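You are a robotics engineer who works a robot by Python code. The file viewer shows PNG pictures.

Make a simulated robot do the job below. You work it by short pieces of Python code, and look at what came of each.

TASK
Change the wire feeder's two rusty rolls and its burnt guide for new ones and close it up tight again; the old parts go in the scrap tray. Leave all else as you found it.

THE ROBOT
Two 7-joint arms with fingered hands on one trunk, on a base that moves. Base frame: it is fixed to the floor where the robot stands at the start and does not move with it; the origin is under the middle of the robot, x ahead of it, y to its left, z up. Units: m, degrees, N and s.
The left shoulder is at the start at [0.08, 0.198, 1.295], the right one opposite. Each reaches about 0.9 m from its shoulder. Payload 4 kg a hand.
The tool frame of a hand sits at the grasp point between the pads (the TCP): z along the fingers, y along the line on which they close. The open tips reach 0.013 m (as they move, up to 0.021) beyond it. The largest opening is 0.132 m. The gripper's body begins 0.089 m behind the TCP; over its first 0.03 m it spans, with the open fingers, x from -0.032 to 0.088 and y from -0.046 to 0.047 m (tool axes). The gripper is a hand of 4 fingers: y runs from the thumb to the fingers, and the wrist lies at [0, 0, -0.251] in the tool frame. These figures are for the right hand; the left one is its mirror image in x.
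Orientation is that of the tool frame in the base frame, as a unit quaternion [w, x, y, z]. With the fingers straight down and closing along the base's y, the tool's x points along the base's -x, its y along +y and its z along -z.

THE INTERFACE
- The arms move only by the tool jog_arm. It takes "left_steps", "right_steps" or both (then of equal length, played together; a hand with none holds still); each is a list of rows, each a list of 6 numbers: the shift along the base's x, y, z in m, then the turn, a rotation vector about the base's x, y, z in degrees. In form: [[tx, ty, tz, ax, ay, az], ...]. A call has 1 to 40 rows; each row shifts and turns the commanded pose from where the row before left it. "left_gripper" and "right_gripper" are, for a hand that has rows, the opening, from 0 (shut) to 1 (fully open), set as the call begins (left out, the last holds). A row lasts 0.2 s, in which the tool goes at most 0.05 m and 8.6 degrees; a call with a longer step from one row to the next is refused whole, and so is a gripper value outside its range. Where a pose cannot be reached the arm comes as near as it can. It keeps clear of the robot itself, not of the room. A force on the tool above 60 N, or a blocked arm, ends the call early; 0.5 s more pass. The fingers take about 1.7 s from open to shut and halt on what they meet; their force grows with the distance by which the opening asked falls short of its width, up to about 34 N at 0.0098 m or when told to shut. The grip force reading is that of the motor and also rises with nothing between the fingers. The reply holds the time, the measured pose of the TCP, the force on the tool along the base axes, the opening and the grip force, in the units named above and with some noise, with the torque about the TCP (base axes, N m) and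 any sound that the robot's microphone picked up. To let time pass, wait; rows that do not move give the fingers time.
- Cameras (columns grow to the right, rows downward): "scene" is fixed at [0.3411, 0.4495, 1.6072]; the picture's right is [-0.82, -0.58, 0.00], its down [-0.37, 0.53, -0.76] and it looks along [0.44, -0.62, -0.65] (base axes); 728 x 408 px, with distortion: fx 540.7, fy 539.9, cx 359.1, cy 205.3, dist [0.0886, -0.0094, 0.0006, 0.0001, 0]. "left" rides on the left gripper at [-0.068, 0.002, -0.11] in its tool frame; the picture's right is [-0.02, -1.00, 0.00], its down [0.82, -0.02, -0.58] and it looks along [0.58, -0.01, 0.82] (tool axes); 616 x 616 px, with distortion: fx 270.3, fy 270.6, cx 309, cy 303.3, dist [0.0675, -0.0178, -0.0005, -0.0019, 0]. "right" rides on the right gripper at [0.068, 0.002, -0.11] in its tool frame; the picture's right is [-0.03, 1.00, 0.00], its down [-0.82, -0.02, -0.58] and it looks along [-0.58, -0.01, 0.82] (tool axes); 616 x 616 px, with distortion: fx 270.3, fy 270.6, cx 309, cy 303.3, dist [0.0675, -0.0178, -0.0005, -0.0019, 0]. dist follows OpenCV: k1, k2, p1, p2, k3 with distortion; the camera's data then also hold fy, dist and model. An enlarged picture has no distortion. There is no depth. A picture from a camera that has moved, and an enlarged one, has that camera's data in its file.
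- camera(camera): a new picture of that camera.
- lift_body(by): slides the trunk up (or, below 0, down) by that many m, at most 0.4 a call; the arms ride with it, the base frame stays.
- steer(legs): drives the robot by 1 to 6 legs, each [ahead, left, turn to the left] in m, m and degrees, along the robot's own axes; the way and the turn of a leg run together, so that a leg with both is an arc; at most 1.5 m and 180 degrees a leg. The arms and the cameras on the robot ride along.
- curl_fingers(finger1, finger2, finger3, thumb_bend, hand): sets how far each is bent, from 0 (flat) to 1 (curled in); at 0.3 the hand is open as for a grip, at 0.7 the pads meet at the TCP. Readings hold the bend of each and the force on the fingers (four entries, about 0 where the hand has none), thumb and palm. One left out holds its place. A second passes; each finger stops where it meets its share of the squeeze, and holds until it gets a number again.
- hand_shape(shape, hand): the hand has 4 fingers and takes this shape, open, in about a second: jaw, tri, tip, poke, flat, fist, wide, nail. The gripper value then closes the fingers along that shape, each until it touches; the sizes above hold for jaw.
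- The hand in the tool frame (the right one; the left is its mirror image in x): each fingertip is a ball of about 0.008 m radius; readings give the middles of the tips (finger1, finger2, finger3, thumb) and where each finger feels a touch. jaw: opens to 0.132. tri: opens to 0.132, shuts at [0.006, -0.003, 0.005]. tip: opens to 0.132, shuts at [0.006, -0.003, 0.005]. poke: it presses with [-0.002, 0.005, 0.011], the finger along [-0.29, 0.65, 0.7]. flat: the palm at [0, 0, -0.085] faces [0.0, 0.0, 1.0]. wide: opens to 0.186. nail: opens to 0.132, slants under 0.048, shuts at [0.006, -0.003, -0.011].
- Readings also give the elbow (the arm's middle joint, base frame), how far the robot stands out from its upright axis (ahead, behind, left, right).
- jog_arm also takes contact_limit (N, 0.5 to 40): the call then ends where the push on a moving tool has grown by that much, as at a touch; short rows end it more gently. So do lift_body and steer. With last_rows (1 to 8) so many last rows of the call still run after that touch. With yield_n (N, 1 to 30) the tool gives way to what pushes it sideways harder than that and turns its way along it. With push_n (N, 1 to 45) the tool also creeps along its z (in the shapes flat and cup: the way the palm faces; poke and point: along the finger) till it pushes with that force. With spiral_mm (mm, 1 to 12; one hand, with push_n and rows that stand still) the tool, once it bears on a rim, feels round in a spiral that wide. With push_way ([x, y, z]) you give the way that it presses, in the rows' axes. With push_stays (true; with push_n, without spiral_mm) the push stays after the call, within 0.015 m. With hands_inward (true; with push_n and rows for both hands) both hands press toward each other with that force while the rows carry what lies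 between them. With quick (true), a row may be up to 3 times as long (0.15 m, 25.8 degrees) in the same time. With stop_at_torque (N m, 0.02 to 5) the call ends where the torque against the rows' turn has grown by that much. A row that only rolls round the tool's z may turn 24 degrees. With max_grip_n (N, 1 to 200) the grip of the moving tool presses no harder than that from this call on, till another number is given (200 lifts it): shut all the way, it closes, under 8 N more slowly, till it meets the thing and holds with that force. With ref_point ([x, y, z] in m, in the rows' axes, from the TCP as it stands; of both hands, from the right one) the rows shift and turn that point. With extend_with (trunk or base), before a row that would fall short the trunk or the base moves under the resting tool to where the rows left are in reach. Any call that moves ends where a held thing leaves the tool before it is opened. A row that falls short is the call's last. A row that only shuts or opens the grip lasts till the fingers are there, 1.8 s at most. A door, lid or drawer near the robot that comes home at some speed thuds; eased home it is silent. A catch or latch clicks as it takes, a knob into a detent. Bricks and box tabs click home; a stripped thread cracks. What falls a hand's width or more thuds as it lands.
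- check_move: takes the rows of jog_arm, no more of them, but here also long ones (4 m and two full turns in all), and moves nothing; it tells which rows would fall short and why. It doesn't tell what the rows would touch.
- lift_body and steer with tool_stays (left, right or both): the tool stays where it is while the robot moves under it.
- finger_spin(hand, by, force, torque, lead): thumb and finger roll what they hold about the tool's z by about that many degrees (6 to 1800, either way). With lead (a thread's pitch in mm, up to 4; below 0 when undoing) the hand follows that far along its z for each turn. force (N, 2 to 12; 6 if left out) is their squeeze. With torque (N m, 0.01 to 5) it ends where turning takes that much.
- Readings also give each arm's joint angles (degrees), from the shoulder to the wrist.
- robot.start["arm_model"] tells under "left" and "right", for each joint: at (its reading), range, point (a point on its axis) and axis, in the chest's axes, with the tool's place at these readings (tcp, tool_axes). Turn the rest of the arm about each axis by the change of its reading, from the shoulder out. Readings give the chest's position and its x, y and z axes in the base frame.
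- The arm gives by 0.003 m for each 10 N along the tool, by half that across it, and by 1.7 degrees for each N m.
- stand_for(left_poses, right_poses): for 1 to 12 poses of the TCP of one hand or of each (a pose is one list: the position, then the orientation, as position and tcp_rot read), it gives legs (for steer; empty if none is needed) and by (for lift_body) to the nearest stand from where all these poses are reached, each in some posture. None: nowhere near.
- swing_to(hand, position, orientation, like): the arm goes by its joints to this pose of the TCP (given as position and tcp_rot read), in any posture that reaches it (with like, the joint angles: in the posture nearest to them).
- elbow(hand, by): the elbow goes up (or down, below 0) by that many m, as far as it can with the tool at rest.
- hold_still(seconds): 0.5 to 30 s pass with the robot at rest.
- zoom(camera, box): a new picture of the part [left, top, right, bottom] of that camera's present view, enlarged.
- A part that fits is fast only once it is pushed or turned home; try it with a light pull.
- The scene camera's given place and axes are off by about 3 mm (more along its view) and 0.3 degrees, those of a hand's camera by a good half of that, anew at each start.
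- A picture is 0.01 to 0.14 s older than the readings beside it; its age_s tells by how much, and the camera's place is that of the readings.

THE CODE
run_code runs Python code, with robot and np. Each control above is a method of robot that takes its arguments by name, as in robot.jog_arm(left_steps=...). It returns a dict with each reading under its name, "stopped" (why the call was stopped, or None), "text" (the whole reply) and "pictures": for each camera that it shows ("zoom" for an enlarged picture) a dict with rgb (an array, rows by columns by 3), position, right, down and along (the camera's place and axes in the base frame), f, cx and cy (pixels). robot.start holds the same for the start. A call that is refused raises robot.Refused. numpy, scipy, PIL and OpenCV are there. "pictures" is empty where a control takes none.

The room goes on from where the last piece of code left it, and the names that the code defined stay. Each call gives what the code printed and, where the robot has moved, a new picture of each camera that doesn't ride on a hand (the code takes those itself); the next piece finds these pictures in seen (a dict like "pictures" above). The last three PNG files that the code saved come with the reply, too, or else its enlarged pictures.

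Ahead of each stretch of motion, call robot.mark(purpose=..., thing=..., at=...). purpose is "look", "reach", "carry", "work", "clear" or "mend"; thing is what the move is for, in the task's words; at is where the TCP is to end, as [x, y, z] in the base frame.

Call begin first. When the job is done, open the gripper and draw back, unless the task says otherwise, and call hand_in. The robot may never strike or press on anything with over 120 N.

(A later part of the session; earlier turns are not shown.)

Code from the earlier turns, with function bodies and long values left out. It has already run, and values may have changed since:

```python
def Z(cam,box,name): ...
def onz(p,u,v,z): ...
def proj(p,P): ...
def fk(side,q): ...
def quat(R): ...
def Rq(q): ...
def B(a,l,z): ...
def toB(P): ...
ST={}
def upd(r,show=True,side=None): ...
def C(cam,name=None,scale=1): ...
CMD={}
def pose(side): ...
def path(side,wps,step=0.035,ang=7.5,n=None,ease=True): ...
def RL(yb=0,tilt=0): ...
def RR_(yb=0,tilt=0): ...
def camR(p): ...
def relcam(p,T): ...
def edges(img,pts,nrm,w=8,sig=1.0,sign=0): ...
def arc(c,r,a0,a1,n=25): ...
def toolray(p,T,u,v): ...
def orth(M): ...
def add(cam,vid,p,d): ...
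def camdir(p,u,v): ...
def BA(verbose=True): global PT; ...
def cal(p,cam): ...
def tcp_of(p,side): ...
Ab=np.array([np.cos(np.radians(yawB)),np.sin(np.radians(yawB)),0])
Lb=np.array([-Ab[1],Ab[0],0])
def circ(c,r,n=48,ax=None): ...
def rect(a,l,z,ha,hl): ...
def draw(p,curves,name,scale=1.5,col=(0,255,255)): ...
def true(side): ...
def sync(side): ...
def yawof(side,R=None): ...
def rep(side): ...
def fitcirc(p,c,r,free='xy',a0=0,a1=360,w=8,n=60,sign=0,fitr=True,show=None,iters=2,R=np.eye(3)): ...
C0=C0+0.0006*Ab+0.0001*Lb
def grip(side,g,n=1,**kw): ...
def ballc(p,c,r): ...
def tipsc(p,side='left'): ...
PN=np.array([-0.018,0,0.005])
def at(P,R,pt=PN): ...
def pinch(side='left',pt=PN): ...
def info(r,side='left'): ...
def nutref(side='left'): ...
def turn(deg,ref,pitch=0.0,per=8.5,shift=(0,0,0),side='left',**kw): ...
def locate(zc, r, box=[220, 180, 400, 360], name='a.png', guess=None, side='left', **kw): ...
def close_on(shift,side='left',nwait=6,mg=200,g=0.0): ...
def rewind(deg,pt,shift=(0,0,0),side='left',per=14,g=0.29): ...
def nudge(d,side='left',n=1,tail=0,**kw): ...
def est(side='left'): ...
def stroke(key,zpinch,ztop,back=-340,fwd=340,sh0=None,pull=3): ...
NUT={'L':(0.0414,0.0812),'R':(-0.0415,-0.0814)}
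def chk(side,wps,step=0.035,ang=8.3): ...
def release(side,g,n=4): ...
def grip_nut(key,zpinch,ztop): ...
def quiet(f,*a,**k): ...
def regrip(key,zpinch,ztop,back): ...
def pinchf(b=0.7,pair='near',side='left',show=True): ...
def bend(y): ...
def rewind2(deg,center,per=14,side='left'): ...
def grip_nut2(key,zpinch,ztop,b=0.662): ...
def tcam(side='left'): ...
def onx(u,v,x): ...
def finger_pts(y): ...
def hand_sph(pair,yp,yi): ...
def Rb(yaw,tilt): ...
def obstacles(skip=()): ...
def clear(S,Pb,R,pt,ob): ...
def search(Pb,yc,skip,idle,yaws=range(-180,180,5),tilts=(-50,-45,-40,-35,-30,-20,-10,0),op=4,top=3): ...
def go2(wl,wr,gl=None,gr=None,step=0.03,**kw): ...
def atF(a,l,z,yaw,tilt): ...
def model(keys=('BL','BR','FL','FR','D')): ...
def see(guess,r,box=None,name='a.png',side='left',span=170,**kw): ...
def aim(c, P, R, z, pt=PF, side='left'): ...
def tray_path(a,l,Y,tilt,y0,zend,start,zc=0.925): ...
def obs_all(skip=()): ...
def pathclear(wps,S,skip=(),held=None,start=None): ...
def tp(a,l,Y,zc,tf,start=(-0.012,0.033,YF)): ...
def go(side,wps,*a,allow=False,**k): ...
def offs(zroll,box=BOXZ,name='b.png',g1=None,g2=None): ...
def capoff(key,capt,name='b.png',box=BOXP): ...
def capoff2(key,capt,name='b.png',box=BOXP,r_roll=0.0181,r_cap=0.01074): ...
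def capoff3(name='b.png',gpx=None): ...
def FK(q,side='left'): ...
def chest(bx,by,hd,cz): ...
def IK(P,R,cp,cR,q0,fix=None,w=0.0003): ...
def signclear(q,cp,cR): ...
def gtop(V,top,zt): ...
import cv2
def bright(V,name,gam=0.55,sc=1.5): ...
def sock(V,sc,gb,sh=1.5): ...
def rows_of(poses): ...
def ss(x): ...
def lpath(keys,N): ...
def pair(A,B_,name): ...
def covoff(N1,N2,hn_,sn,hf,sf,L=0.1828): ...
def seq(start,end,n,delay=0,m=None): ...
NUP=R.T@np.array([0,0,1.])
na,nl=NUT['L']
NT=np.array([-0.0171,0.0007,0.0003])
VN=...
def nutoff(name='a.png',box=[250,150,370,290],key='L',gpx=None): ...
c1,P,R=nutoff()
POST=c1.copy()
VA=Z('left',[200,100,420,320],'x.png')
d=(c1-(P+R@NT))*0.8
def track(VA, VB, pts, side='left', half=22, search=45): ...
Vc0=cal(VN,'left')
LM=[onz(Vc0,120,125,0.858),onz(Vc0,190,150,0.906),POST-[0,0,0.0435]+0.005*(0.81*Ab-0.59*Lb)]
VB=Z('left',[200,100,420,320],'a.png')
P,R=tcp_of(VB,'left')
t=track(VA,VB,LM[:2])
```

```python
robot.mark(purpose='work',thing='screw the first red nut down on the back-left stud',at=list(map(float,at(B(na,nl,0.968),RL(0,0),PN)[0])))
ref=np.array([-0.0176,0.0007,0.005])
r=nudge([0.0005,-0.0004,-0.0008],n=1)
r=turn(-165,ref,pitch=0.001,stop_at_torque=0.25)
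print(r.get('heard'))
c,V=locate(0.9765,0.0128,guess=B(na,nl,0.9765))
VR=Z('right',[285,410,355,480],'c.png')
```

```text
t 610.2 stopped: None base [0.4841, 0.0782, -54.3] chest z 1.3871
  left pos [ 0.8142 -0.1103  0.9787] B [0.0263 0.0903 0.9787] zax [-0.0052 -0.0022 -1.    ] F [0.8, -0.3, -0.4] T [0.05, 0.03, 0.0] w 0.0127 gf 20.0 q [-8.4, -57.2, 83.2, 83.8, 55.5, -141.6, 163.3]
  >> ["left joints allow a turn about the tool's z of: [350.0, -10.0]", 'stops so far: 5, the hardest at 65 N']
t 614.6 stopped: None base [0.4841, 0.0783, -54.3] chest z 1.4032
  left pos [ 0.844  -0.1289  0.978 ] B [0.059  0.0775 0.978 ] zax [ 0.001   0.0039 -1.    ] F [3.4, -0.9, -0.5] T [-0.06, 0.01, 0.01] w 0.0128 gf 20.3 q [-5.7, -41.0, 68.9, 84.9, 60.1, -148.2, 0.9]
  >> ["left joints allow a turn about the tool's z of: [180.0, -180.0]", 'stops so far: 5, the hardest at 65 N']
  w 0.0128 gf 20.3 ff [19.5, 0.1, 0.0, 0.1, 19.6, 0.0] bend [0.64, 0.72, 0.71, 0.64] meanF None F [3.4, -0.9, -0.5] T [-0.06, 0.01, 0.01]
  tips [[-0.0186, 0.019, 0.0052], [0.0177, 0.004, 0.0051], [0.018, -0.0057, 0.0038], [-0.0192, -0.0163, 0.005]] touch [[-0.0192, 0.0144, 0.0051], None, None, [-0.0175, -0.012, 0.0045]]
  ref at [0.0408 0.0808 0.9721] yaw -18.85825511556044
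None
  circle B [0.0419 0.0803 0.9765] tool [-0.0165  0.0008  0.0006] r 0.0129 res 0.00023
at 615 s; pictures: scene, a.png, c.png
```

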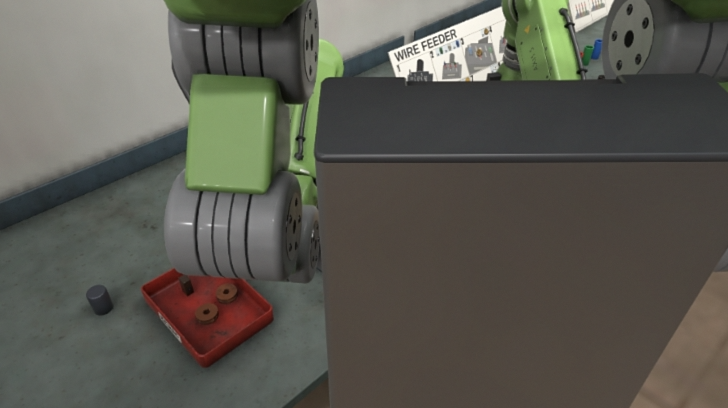

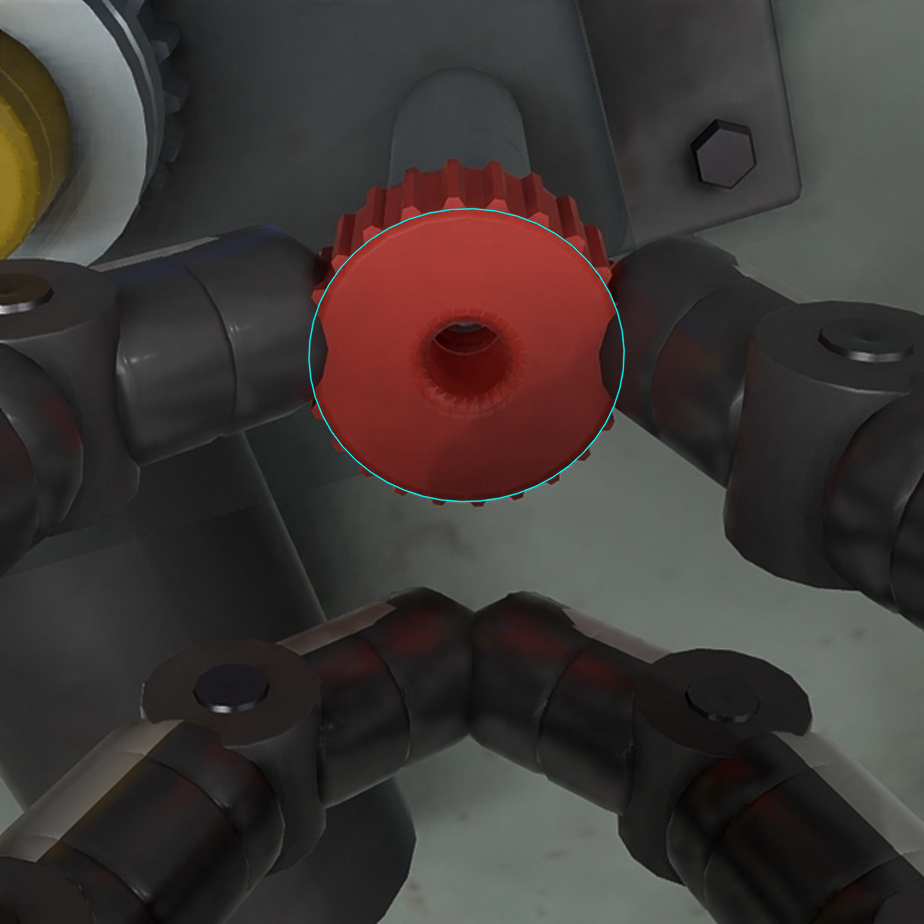

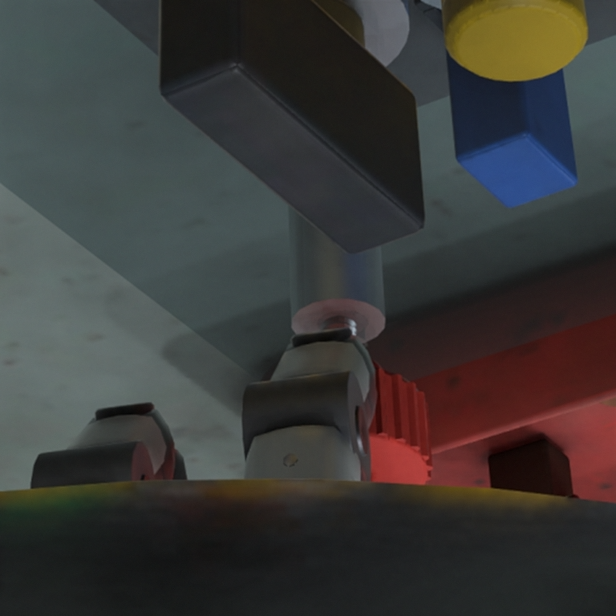

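```python
r=turn(-170,ref,shift=(0.0004,0,0),push_n=4)
print(r.get('heard'))
c,V=locate(0.976,0.0128,guess=B(na,nl,0.976))
VR=Z('right',[285,410,355,480],'c.png')
```

```text
t 619.1 stopped: None base [0.4841, 0.0782, -54.3] chest z 1.4032
  left pos [ 0.8105 -0.1168  0.9763] B [0.0239 0.0832 0.9763] zax [ 0.0026 -0.0086 -1.    ] F [1.9, -2.5, 3.7] T [0.02, -0.08, -0.01] w 0.0136 gf 20.2 q [-10.1, -35.0, 49.8, 104.0, 75.4, -165.1, -150.0]
  >> ["left joints allow a turn about the tool's z of: [20.0, -350.0]", 'stops so far: 5, the hardest at 65 N']
  w 0.0136 gf 20.2 ff [19.5, 0.0, 0.0, 0.1, 20.8, 0.0] bend [0.64, 0.72, 0.71, 0.63] meanF None F [1.9, -2.5, 3.7] T [0.02, -0.08, -0.01]
  tips [[-0.0186, 0.019, 0.0052], [0.0177, 0.004, 0.0051], [0.018, -0.0057, 0.0038], [-0.0188, -0.0162, 0.0045]] touch [[-0.0195, 0.0143, 0.0049], None, None, [-0.0189, -0.0124, 0.0042]]
  ref at [0.0413 0.0813 0.9714] yaw 170.8237084368056
None
  circle B [0.0403 0.0815 0.976 ] tool [-0.0166  0.0008  0.0004] r 0.0128 res 0.00028
at 619 s; pictures: scene, a.png, c.png
```

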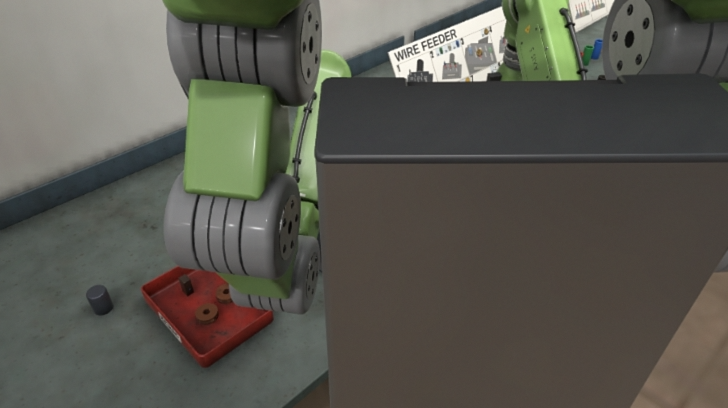

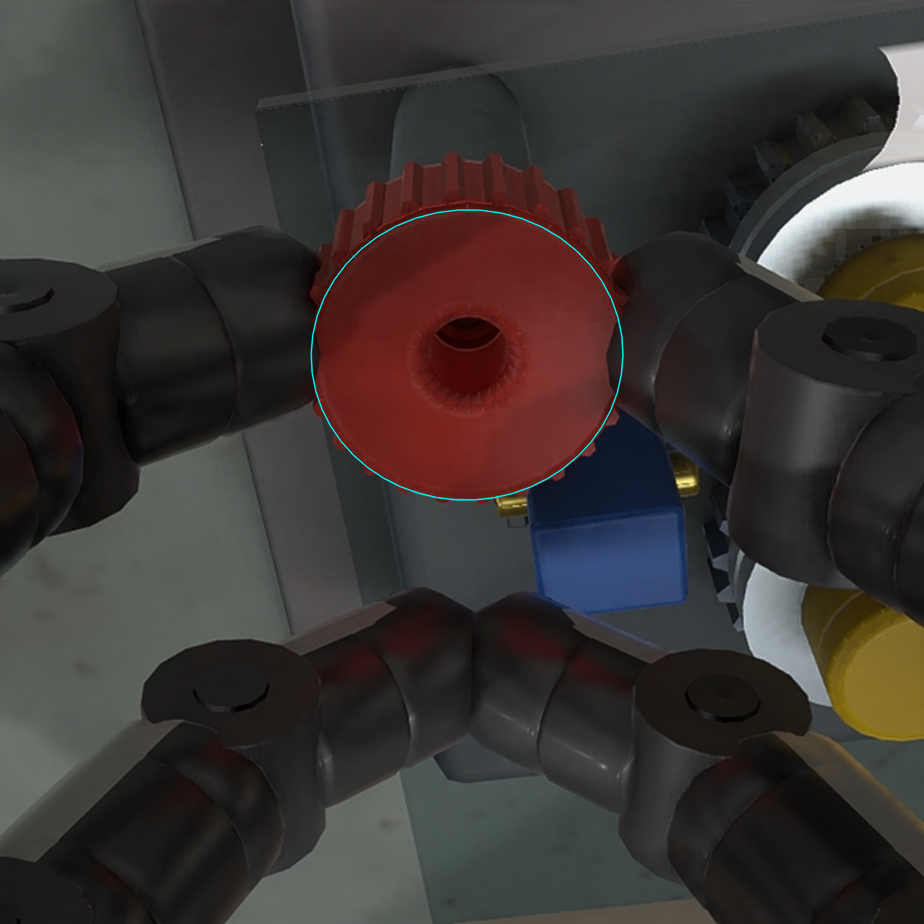

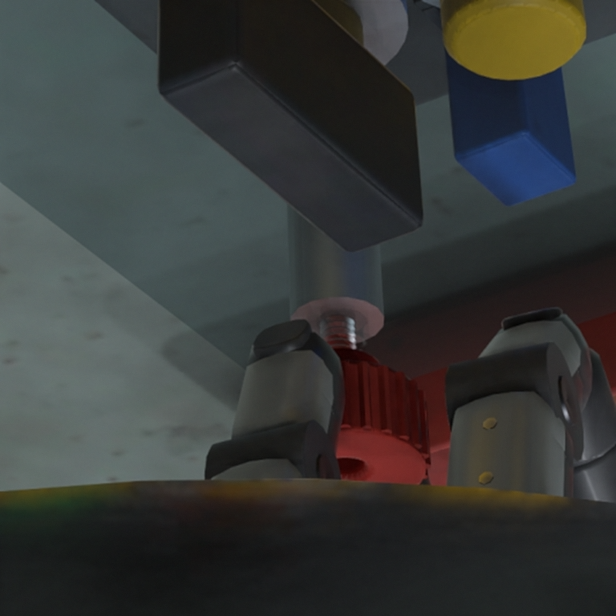

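```python
r=nudge([0.0002,-0.0003,0.0025],n=2,tail=2); print(r.get('left_mean force'),toB(est()[0]+est()[1]@NT))
VR=Z('right',[285,410,355,480],'c.png')
```

```text
t 620.4 stopped: None base [0.484, 0.0783, -54.3] chest z 1.4028
  left pos [ 0.8117 -0.1167  0.9759] B [0.025  0.0835 0.9759] zax [-0.0036  0.0026 -1.    ] F [1.3, -1.2, -0.8] T [0.02, 0.01, -0.03] w 0.0136 gf 20.4 q [-10.0, -36.0, 52.5, 101.7, 75.4, -165.0, -149.8]
  >> ["left joints allow a turn about the tool's z of: [20.0, -350.0]", 'stops so far: 5, the hardest at 65 N']
[1.3, -1.16, -0.65] [0.0416 0.0806 0.9752]
at 620 s; pictures: scene, c.png
```

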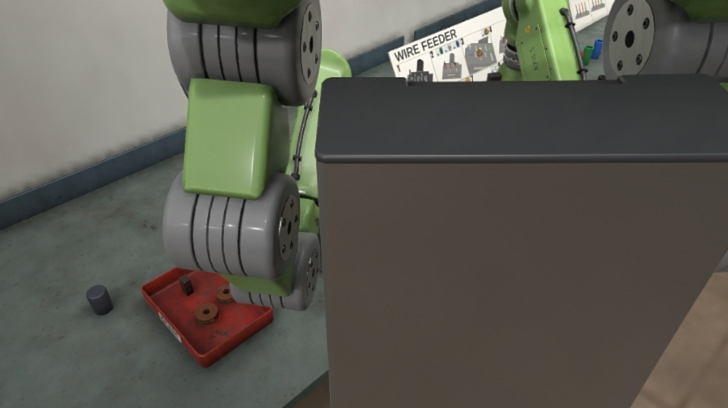

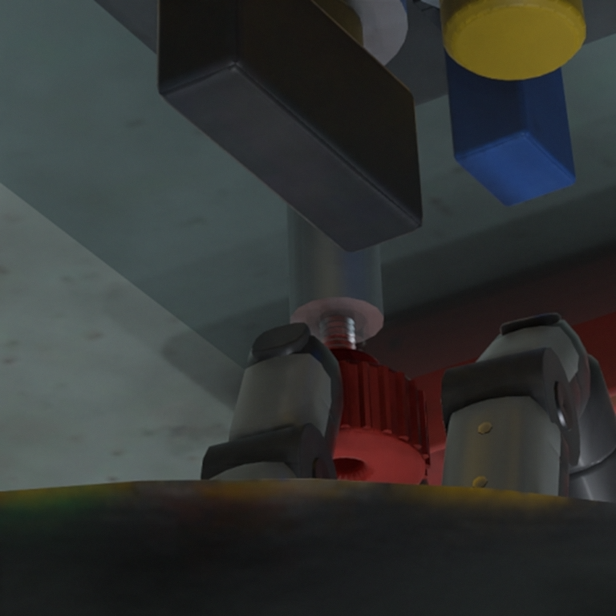

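```python
def yaw_now(key):
    y=yawof('left',est()[1]); q7=ST['left_joint angles'][6]
    # unwrap with the last joint (yaw is about q7-22 at the left stud, q7-42 at the right)
    y0=q7-(22 if key=='L' else 42); return y+360*np.round((y0-y)/360)
def back(key,ytop,zp,g=0.27,per=15):
    P,R=est(); deg=ytop-yaw_now(key); sh=B(*NUT[key],zp)-(P+R@PN); assert np.linalg.norm(sh)<0.009,sh
    n=int(np.ceil(abs(deg)/per))+1; w=np.ones(n); w[0]=w[-1]=0.5; w/=w.sum()
    lift=max(0,0.9715-(P+R@PN)[2]); dz=np.zeros(n); dz[-3:]=(sh[2]-lift)/3
    # level the tool on the way
    e=np.degrees(np.cross(R[:,2],[0,0,-1.]))
    rows=[[0,0,0,float(e[0]/2),float(e[1]/2),0],[0,0,float(lift),float(e[0]/2),float(e[1]/2),0]]+[[float(sh[0]*k),float(sh[1]*k),float(z),0,0,float(deg*k)] for k,z in zip(w,dz)]+[[0]*6]
    r=upd(robot.jog_arm(left_steps=[[0]*6]*2,left_gripper=g),False); assert not r['stopped'],r['stopped']
    r=upd(robot.jog_arm(left_steps=rows,left_gripper=g,ref_point=list(map(float,R@PN)),quick=True,contact_limit=6),False); CMD['left']=est()
    print('back: t',r['time'],r['stopped'],'pinch',toB(CMD['left'][0]+CMD['left'][1]@PN),'yaw %.0f'%yaw_now(key),'q',r['left_joint angles'])
    assert not r['stopped'],r['stopped']
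def nutlook(key,ztop,name='a.png'):
    V=Z('left',[220,180,400,360],name); Vc=cal(V,'left'); P,R=tcp_of(V,'left'); o=np.array(Vc['position'])
    c,rr,res,e=fitcirc(Vc,B(*NUT[key],ztop),0.0128,w=14,iters=3); draw(Vc,[circ(c,rr)],name)
    cs=o+(c-o)*0.0128/rr; Pe,Re=est()
    print('  nut',toB(c),'r %.5f res %.5f'%(rr,res),'in tool',R.T@(c-P),'size-based',R.T@(cs-P),'top z by size %.4f'%((Pe+Re@(R.T@(cs-P)))[2]))
    return (c+cs)/2,P,R
def regrip(key,ztop,mg=20,nwait=6):
    c,P,R=nutlook(key,ztop); d=(c-(P+R@PN))*[1,1,0]; assert np.linalg.norm(d)<0.004,d
    rows=[[*map(float,0.7*d),0,0,0]]+[[0]*6]*nwait
    r=upd(robot.jog_arm(left_steps=rows,left_gripper=0.0,max_grip_n=mg),False)
    tips=np.array(r['left_fingertips']); t=R.T@(c-P); 
    print('  grip: corr',toB(C0+d),'ff',r['left_finger forces'],'F',r.get('left_mean force'),'touch',r.get('left_touch'))
    assert min(r['left_finger forces'][0],r['left_finger forces'][4])>8
    tc=r['left_touch']; y=(tc[0][1]+tc[3][1])/2
    return np.array([-0.0178,float(np.clip((y+0.0005)/2,-0.001,0.0015)),0.005])
def stroke(key,ylow,ref,tq=0.2,**kw):
    y0=yaw_now(key); deg=ylow-y0; n=int(np.ceil(abs(deg)/8.5)); R=est()[1]
    rows=[[0,0,0.001*deg/360/n,0,0,deg/n]]*n
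    r=upd(robot.jog_arm(left_steps=[list(map(float,x)) for x in rows],ref_point=list(map(float,R@ref)),stop_at_torque=tq,contact_limit=16,**kw),False); CMD['left']=est()
    y1=yaw_now(key); P,R=CMD['left']; F=np.array(r['left_ft_force']); T=np.array(r['left_ft_torque']); Tn=T-np.cross(R@ref,F)
    TURNED[key]+=y0-y1
    print('stroke: t',r['time'],r['stopped'],r.get('heard'),'turned %.0f total %.0f'%(y0-y1,TURNED[key]),'F',F,'Tz about nut %.3f'%Tn[2],'pinch',toB(P+R@PN),'q',r['left_joint angles'])
    return r
TURNED={'L':335.0,'R':0.0}
back('L',146,0.9712)
ref=regrip('L',0.976)
r=stroke('L',-190,ref)
VR=Z('right',[285,410,355,480],'c.png')
```

```text
back: t 627.5 None pinch [0.0405 0.0833 0.9712] yaw 146 q [-8.3, -63.4, 90.7, 78.5, 49.8, -134.1, 157.7]
  nut [0.0411 0.0807 0.976 ] r 0.01333 res 0.00023 in tool [-0.02   -0.0015 -0.0007] size-based [-0.0218 -0.0013 -0.0049] top z by size 0.9810
  grip: corr [ 0.0016 -0.0028  0.    ] ff [19.1, 0.0, 0.0, 0.0, 17.1, 0.0] F [0.89, -0.14, 0.09] touch [[-0.0178, 0.0133, 0.0052], None, None, [-0.0178, -0.0141, 0.0039]]
stroke: t 638.5 None None turned 336 total 671 F [ 5.5 -0.1 -0.3] Tz about nut 0.008 pinch [0.0429 0.0814 0.9717] q [-9.9, -38.3, 54.7, 99.8, 67.6, -156.9, -158.5]
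at 638 s; pictures: scene, a.png, c.png
```

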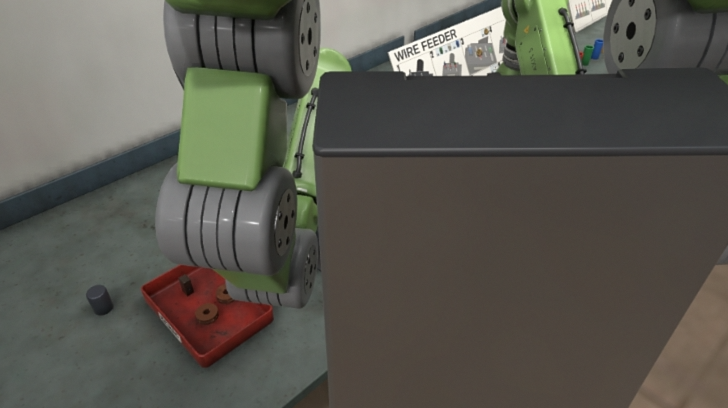

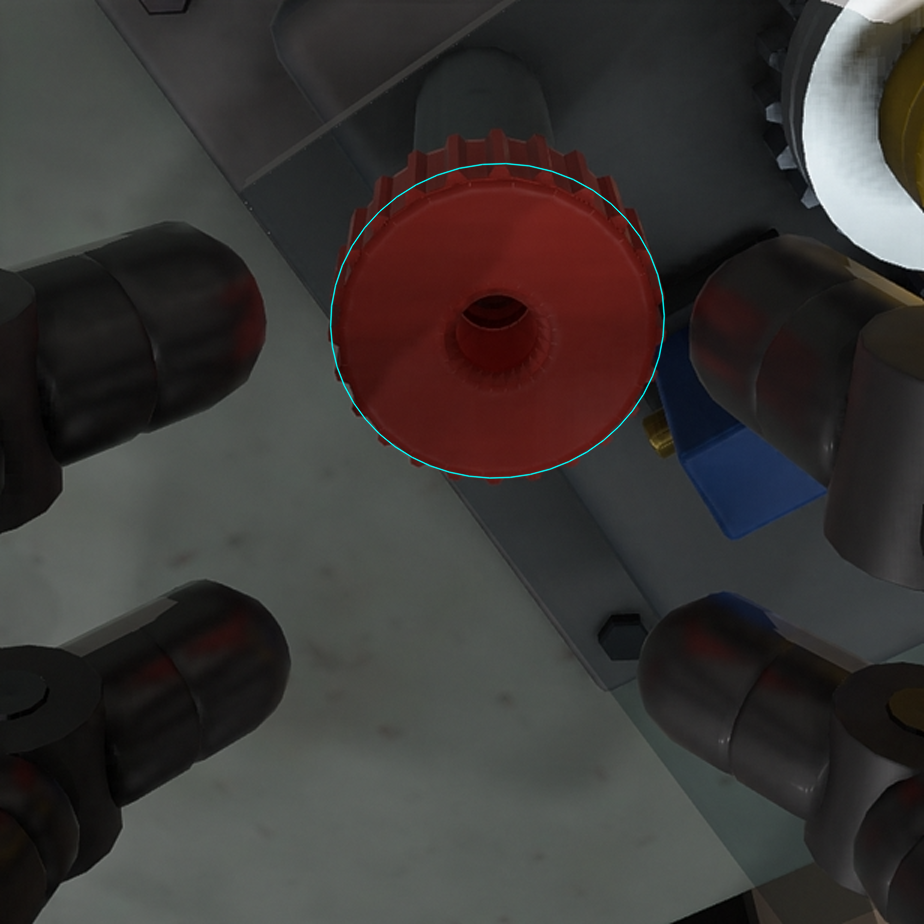

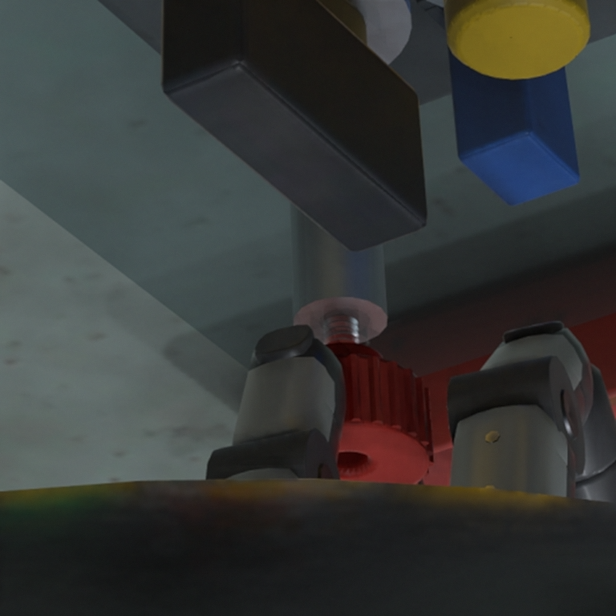

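```python
def nutlook(key,ztop,name='a.png'):
    V=Z('left',[220,180,400,360],name); Vc=cal(V,'left'); P,R=tcp_of(V,'left'); o=np.array(Vc['position'])
    im=V['rgb'].astype(float); m=(im[...,0]>1.7*im[...,1])&(im[...,0]>1.7*im[...,2])&(im[...,0]>45)
    n,lab,st,_=cv2.connectedComponentsWithStats(cv2.morphologyEx(m.astype(np.uint8),cv2.MORPH_OPEN,np.ones((7,7),np.uint8)))
    k=1+np.argmax(st[1:,4]); x,y,w,h=st[k,:4]
    g=onz(Vc,x+w/2,y+h-0.93*w/2,ztop)
    c,rr,res,e=fitcirc(Vc,g,0.0128,w=9,iters=3)
    if abs(rr-0.0128)>0.0003 or np.linalg.norm(c-g)>0.001: print('  (fit r %.4f, using outline)'%rr); c,rr=g,0.0128
    draw(Vc,[circ(c,rr)],name)
    print('  nut',toB(c),'outline',toB(g),'r %.5f res %.5f'%(rr,res),'in tool',R.T@(c-P))
    return c,P,R
for zt,zp in [(0.9752,0.9708),(0.9743,0.9703),(0.9733,0.9698)]:
    back('L',146,zp,g=0.29)
    ref=regrip('L',zt)
    r=stroke('L',-190,ref)
    if r['stopped']: break
VR=Z('right',[285,410,355,480],'c.png')
```

```text
back: t 646.7 None pinch [0.0406 0.0813 0.9723] yaw 146 q [-8.7, -63.8, 91.6, 76.8, 48.6, -132.1, 157.1]
  (fit r 0.0134, using outline)
  nut [0.0422 0.0814 0.9752] outline [0.0422 0.0814 0.9752] r 0.01280 res 0.00019 in tool [-0.0194  0.001   0.0013]
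  grip: corr [0.0017 0.0001 0.    ] ff [2.3, 0.1, 0.1, 0.0, 2.1, 0.0] F [0.24, -0.02, -0.08] touch [[-0.0179, 0.0141, 0.0045], None, None, [-0.019, -0.0107, 0.0051]]
Traceback (most recent call last):
  File "code187", line 14, in <module>
    ref=regrip('L',zt)
  File "code186", line 28, in regrip
    assert min(r['left_finger forces'][0],r['left_finger forces'][4])>8
           ^^^^^^^^^^^^^^^^^^^^^^^^^^^^^^^^^^^^^^^^^^^^^^^^^^^^^^^^^^^^
AssertionError
at 648 s; pictures: scene, a.png
```

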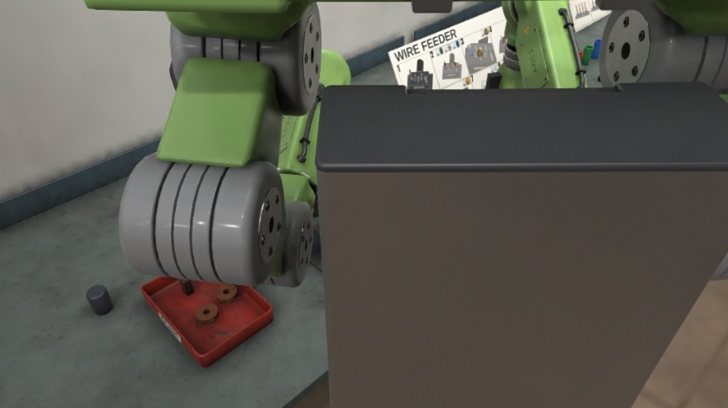

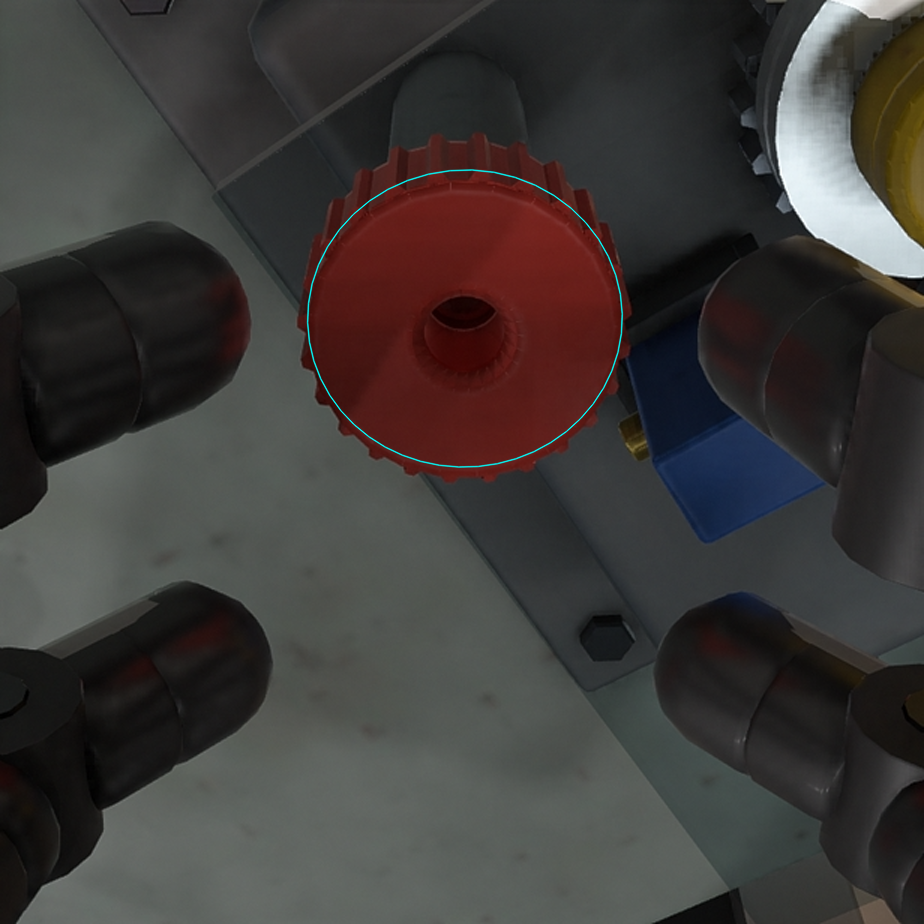

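```python
def nutlook(key,ztop,name='a.png'):
    V=Z('left',[220,180,400,360],name); Vc=cal(V,'left'); P,R=tcp_of(V,'left')
    im=V['rgb'].astype(float); m=(im[...,0]>1.7*im[...,1])&(im[...,0]>1.7*im[...,2])&(im[...,0]>45)
    n,lab,st,_=cv2.connectedComponentsWithStats(cv2.morphologyEx(m.astype(np.uint8),cv2.MORPH_OPEN,np.ones((7,7),np.uint8)))
    k=1+np.argmax(st[1:,4]); x,y,w,h=st[k,:4]
    c=onz(Vc,x+w/2,y+h-0.885*w/2,ztop)
    draw(Vc,[circ(c,0.0128)],name); print('  nut',toB(c),'in tool',R.T@(c-P),'w',w)
    return c,P,R
def refnow():
    tc=ST['left_touch']; y=(tc[0][1]+tc[3][1])/2
    return np.array([-0.0178,float(np.clip((y+0.0005)/2,-0.001,0.0015)),0.005])
def regrip(key,ztop,mg=20,nwait=8,zp=None):
    c,P,R=nutlook(key,ztop); d=(c-(P+R@PN))*[0.7,0.7,0]; assert np.linalg.norm(d)<0.004,d
    if zp is not None: Pe,Re=est(); d[2]=np.clip(0.7*(zp-(Pe+Re@PN)[2]),-0.003,0.003)
    r=upd(robot.jog_arm(left_steps=[[*map(float,d),0,0,0]]+[[0]*6]*nwait,left_gripper=0.0,max_grip_n=mg),False)
    print('  grip: corr',toB(C0+d),'ff',r['left_finger forces'],'F',r.get('left_mean force'),'touch',r.get('left_touch'))
    assert min(r['left_finger forces'][0],r['left_finger forces'][4])>8
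    return refnow()
r=upd(robot.hold_still(seconds=0.5),False); print(r['left_finger forces'],r.get('left_mean force'))
assert r['left_finger forces'][0]>8
r=stroke('L',-190,refnow())
for zt,zp in [(0.9743,0.9703),(0.9733,0.9698)]:
    if r['stopped']: break
    back('L',146,zp,g=0.28)
    ref=regrip('L',zt,zp=zp)
    r=stroke('L',-190,ref)
VR=Z('right',[285,410,355,480],'c.png')
```

```text
[17.2, 0.0, 0.0, 0.1, 17.0, 0.0] [0.04, 0.37, 0.22]
stroke: t 657.4 None None turned 336 total 1006 F [-0.4 -1.5  0.3] Tz about nut 0.008 pinch [0.0417 0.0803 0.9699] q [-9.7, -38.5, 54.2, 99.8, 66.1, -154.5, -160.6]
back: t 664.5 None pinch [0.041  0.0816 0.9712] yaw 146 q [-8.6, -64.9, 92.9, 76.0, 47.6, -131.2, 156.0]
  nut [0.0418 0.0799 0.9743] in tool [-0.0188 -0.0006  0.0016] w 222
  grip: corr [ 0.0002 -0.0007 -0.0006] ff [17.5, 0.0, 0.0, 0.1, 18.2, 0.1] F [-0.45, -0.2, 0.03] touch [[-0.02, 0.0141, 0.0045], None, None, [-0.0172, -0.0115, 0.0056]]
stroke: t 675.6 None None turned 336 total 1343 F [-0.7  1.7 -0.2] Tz about nut 0.055 pinch [0.0421 0.0801 0.9694] q [-10.1, -37.9, 53.7, 99.4, 65.0, -153.8, -161.3]
back: t 683.1 None pinch [0.0432 0.0834 0.97  ] yaw 146 q [-8.2, -64.8, 92.7, 75.6, 47.1, -130.3, 154.8]
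  nut [0.0416 0.0811 0.9733] in tool [-0.0181 -0.0024  0.0025] w 221
  grip: corr [-0.0009 -0.0014 -0.0002] ff [5.5, 0.0, 0.0, 0.0, 5.4, 0.1] F [-0.13, 0.18, 0.09] touch [[-0.0188, 0.0129, 0.0045], None, None, [-0.0183, -0.0134, 0.0051]]
Traceback (most recent call last):
  File "code188", line 25, in <module>
    ref=regrip('L',zt,zp=zp)
  File "code188", line 17, in regrip
    assert min(r['left_finger forces'][0],r['left_finger forces'][4])>8
           ^^^^^^^^^^^^^^^^^^^^^^^^^^^^^^^^^^^^^^^^^^^^^^^^^^^^^^^^^^^^
AssertionError
at 685 s; pictures: scene, a.png
```

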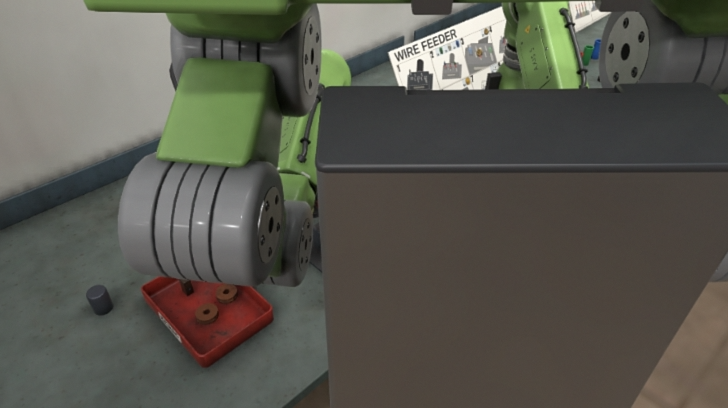

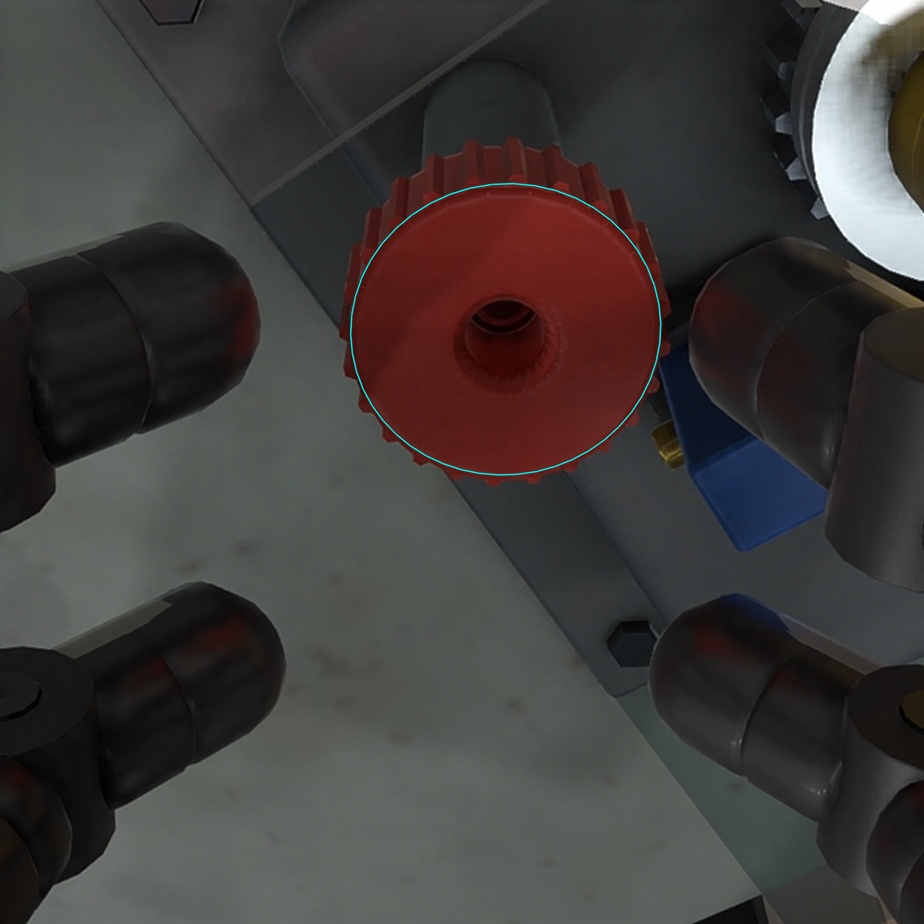

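```python
def waitgrip(need):
    for k in range(4):
        if min(ST['left_finger forces'][0],ST['left_finger forces'][4])>need: return
        upd(robot.hold_still(seconds=0.5),False)
    raise RuntimeError(ST['left_finger forces'])
def regrip(key,ztop,mg=20,nwait=8,zp=None):
    c,P,R=nutlook(key,ztop); d=(c-(P+R@PN))*[0.7,0.7,0]; assert np.linalg.norm(d)<0.004,d
    if zp is not None: Pe,Re=est(); d[2]=np.clip(0.7*(zp-(Pe+Re@PN)[2]),-0.003,0.003)
    r=upd(robot.jog_arm(left_steps=[[*map(float,d),0,0,0]]+[[0]*6]*nwait,left_gripper=0.0,max_grip_n=mg),False)
    waitgrip(min(mg,34)*0.7)
    print('  grip: corr',toB(C0+d),'ff',ST['left_finger forces'],'F',ST['left_ft_force'],'touch',ST.get('left_touch'))
    return refnow()
waitgrip(14)
r=stroke('L',-190,refnow())
VR=Z('right',[285,410,355,480],'c.png')
```

```text
Traceback (most recent call last):
  File "code189", line 13, in <module>
    waitgrip(14)
    ~~~~~~~~^^^^
  File "code189", line 5, in waitgrip
    raise RuntimeError(ST['left_finger forces'])
RuntimeError: [8.7, 0.0, 0.0, 0.0, 8.5, 0.0]
at 687 s; pictures: scene
```

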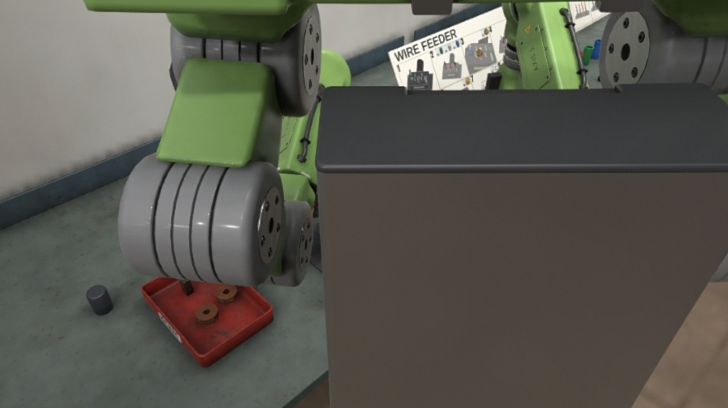

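```python
print(ST['left_finger_force'],ST['left_grip_width'],ST['left_fingertips'],ST.get('left_touch'),ST['left_bend'])
V=Z('left',[220,180,400,360],'a.png')
r=stroke('L',-190,refnow())
print(ST['left_finger forces'],ST.get('left_touch'))
V=Z('left',[220,180,400,360],'b.png')
VR=Z('right',[285,410,355,480],'c.png')
```

```text
10.1 0.014 [[-0.0183, 0.0183, 0.0048], [0.0182, 0.0054, 0.005], [0.018, -0.006, 0.0055], [-0.0179, -0.0193, 0.0051]] [[-0.0186, 0.0132, 0.0046], None, None, [-0.0186, -0.0144, 0.0051]] [0.64, 0.71, 0.71, 0.63]
stroke: t 695.9 None None turned 336 total 1679 F [1.6 2.2 0.3] Tz about nut 0.053 pinch [0.0419 0.0814 0.9711] q [-10.3, -38.0, 54.1, 99.6, 67.2, -156.5, -158.9]
[19.5, 0.0, 0.0, 0.1, 16.7, 0.0] [[-0.0178, 0.0127, 0.0056], None, None, [-0.0181, -0.014, 0.0052]]
at 696 s; pictures: scene, a.png, b.png, c.png
```

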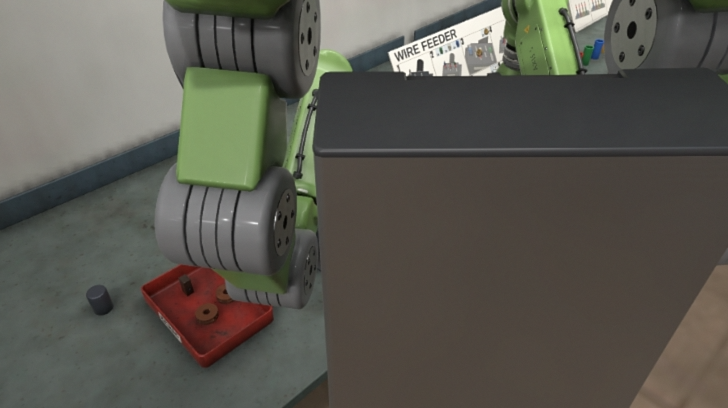

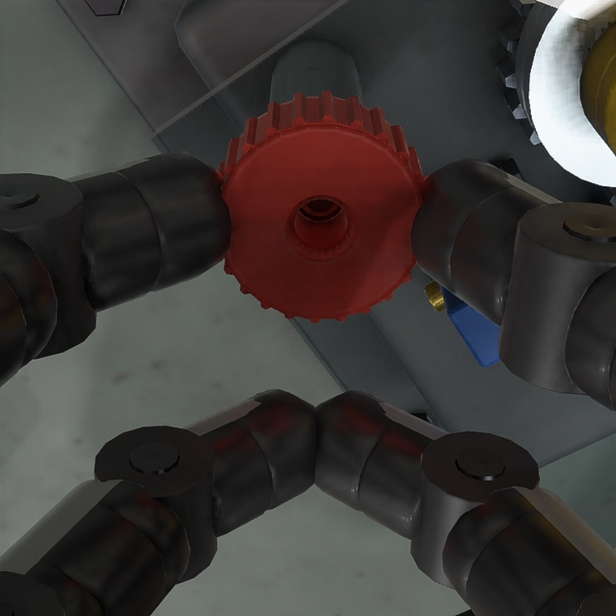

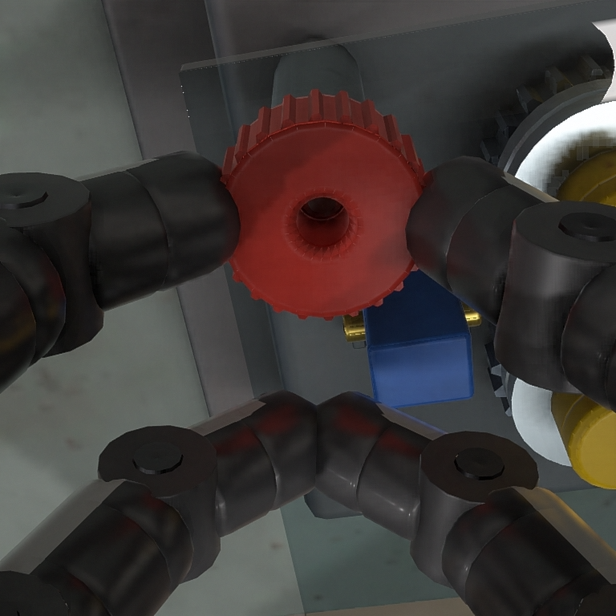

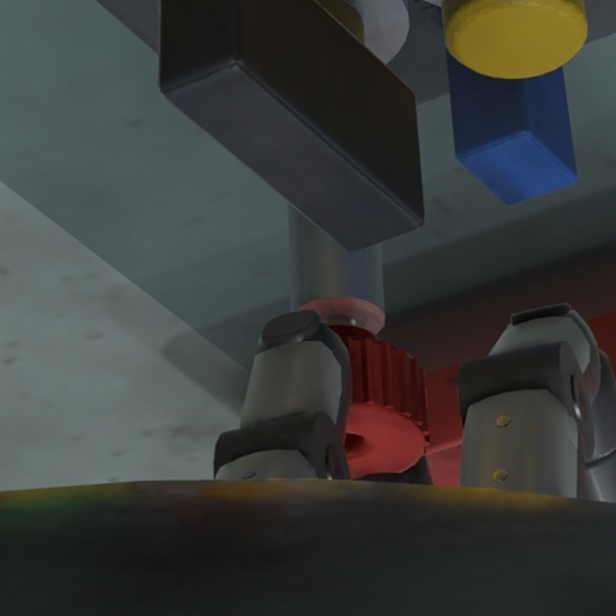

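```python
def stroke2(key,deg,ref,tq,per=6,tail=0):
    y0=yaw_now(key); n=int(np.ceil(abs(deg)/per)); R=est()[1]
    rows=[[0,0,0.001*deg/360/n,0,0,deg/n]]*n+[[0]*6]*tail
    r=upd(robot.jog_arm(left_steps=[list(map(float,x)) for x in rows],ref_point=list(map(float,R@ref)),stop_at_torque=tq,contact_limit=18),False); CMD['left']=est()
    y1=yaw_now(key); P,R=CMD['left']; F=np.array(r['left_ft_force']); T=np.array(r['left_ft_torque']); Tn=T-np.cross(R@ref,F)
    TURNED[key]+=y0-y1
    print('stroke: t',r['time'],r['stopped'],r.get('heard'),'turned %.1f total %.0f yaw %.1f'%(y0-y1,TURNED[key],y1),'F',F,'T',T,'Tz about nut %.3f'%Tn[2],'pinch',toB(P+R@PN),'ff',r['left_finger forces'])
    return r
back('L',146,0.9678,g=0.28)
ref=regrip('L',0.972,mg=200,nwait=9,zp=0.9675)
V0=Z('left',[220,180,400,360],'a.png')
r=stroke2('L',-230,ref,0.15)
V1=Z('left',[220,180,400,360],'b.png')
VR=Z('right',[285,410,355,480],'c.png')
```

```text
back: t 703.0 None pinch [0.0396 0.0807 0.9678] yaw 146 q [-9.0, -64.0, 91.8, 76.4, 47.7, -131.3, 156.9]
  nut [0.0408 0.0808 0.972 ] in tool [-0.0181  0.001   0.001 ] w 223
  grip: corr [ 0.0004  0.0006 -0.0002] ff [30.4, 0.0, 0.1, 0.0, 30.8, 0.0] F [0.1, -0.5, -0.3] touch [[-0.019, 0.0125, 0.0036], None, None, [-0.0183, -0.0128, 0.0041]]
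stroke: t 716.9 None None turned 229.9 total 1909 yaw -83.8 F [ 4.6  0.4 -0.2] T [-0.01 -0.01  0.16] Tz about nut 0.241 pinch [0.0416 0.0831 0.9668] ff [29.1, 0.0, 0.0, 0.0, 35.6, 0.0]
at 717 s; pictures: scene, a.png, b.png, c.png
```

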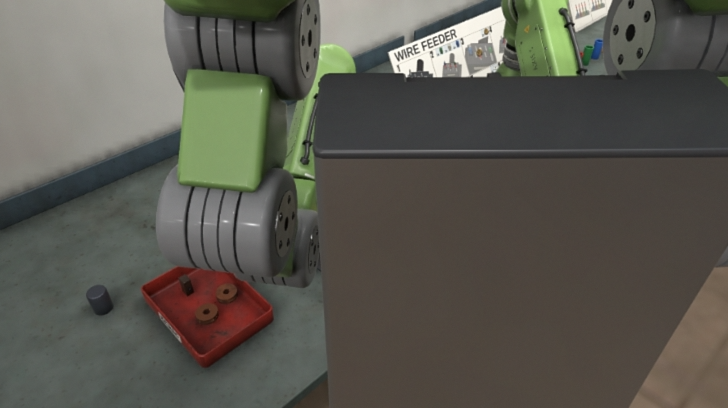

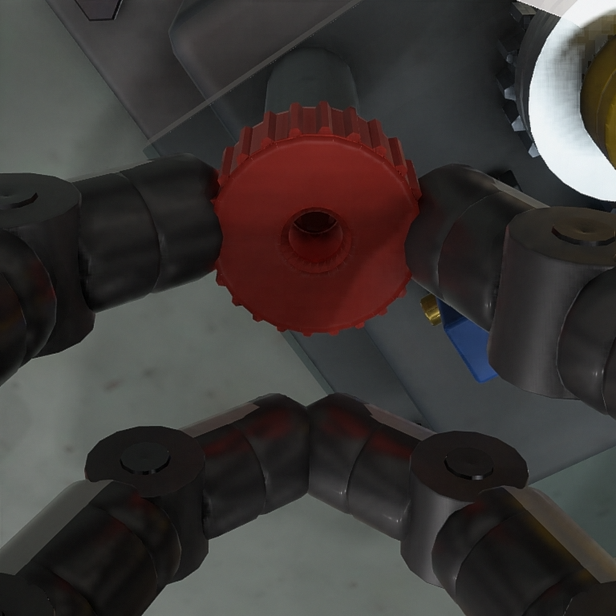

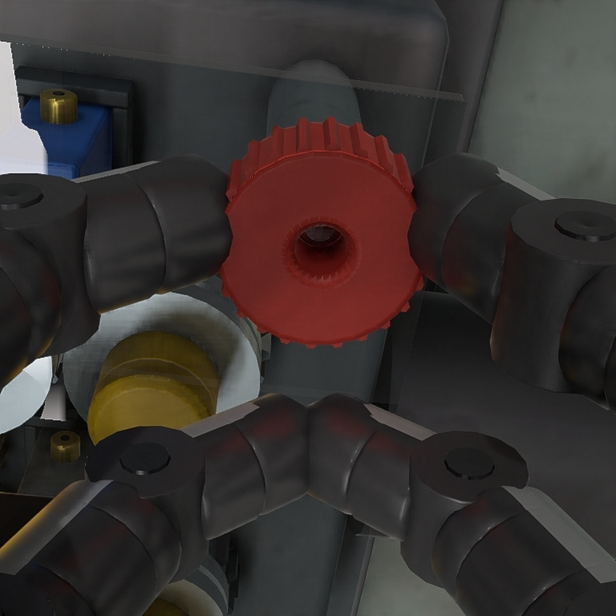

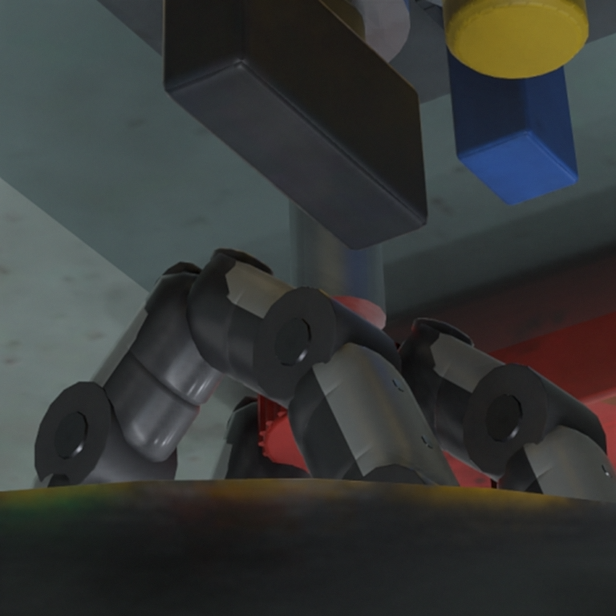

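```python
def teeth(V):
    # angular phase of the knurl round the nut's rim, in the tool's frame
    Vc=cal(V,'left'); P,R=tcp_of(V,'left')
    im=V['rgb'].astype(float); m=(im[...,0]>1.7*im[...,1])&(im[...,0]>1.7*im[...,2])&(im[...,0]>40)
    n,lab,st,_=cv2.connectedComponentsWithStats(m.astype(np.uint8)); k=1+np.argmax(st[1:,4]); M=(lab==k)
    xs=np.where(M.any(0))[0]; cx=(xs.min()+xs.max())/2
    cols=np.arange(int(cx-70),int(cx+70)); top=np.array([np.argmax(M[:,x]) for x in cols],float)
    res=top-np.polyval(np.polyfit(cols,top,4),cols); ang=np.arcsin(np.clip((cols-cx)/104,-1,1))
    z=(-res*np.exp(-1j*24*ang)).sum(); return np.degrees(-np.angle(z))/24,cx
print(teeth(V0),teeth(V1))
for k in range(3):
    r=stroke2('L',-6,ref,0.5,per=3,tail=2)
    V1=Z('left',[220,180,400,360],'b.png'); print('   knurl',teeth(V1),'meanF',r.get('left_mean force'))
    F=np.array(r['left_ft_force']); Tn=np.array(r['left_ft_torque'])-np.cross(est()[1]@ref,F)
    if Tn[2]>0.42 or r['stopped'] or r.get('heard'): break
```

```text
(np.float64(4.076140066020961), np.float64(315.5)) (np.float64(2.9395514560840454), np.float64(325.0))
stroke: t 717.9 None None turned 5.5 total 1914 yaw -89.3 F [3. 0. 0.] T [-0.08  0.    0.22] Tz about nut 0.273 pinch [0.0415 0.0832 0.9668] ff [30.0, 0.0, 0.1, 0.0, 34.8, 0.0]
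   knurl (np.float64(3.3880060619788046), np.float64(322.5)) meanF [3.17, 0.25, 0.1]
stroke: t 719.0 None None turned 6.1 total 1920 yaw -95.4 F [ 1.8  1.7 -0.1] T [-0.01 -0.01  0.27] Tz about nut 0.293 pinch [0.0417 0.0829 0.9667] ff [31.0, 0.1, 0.0, 0.0, 34.7, 0.0]
   knurl (np.float64(3.8710670973046013), np.float64(320.0)) meanF [1.32, 1.27, 0.01]
stroke: t 720.0 None None turned 5.8 total 1926 yaw -101.2 F [ 2.4  0.4 -0.8] T [-0.02 -0.01  0.22] Tz about nut 0.257 pinch [0.0419 0.0828 0.967 ] ff [31.1, 0.1, 0.0, 0.1, 34.5, 0.0]
   knurl (np.float64(3.459857959350781), np.float64(320.0)) meanF [2.23, 0.24, -0.04]
at 720 s; pictures: scene, b.png
```

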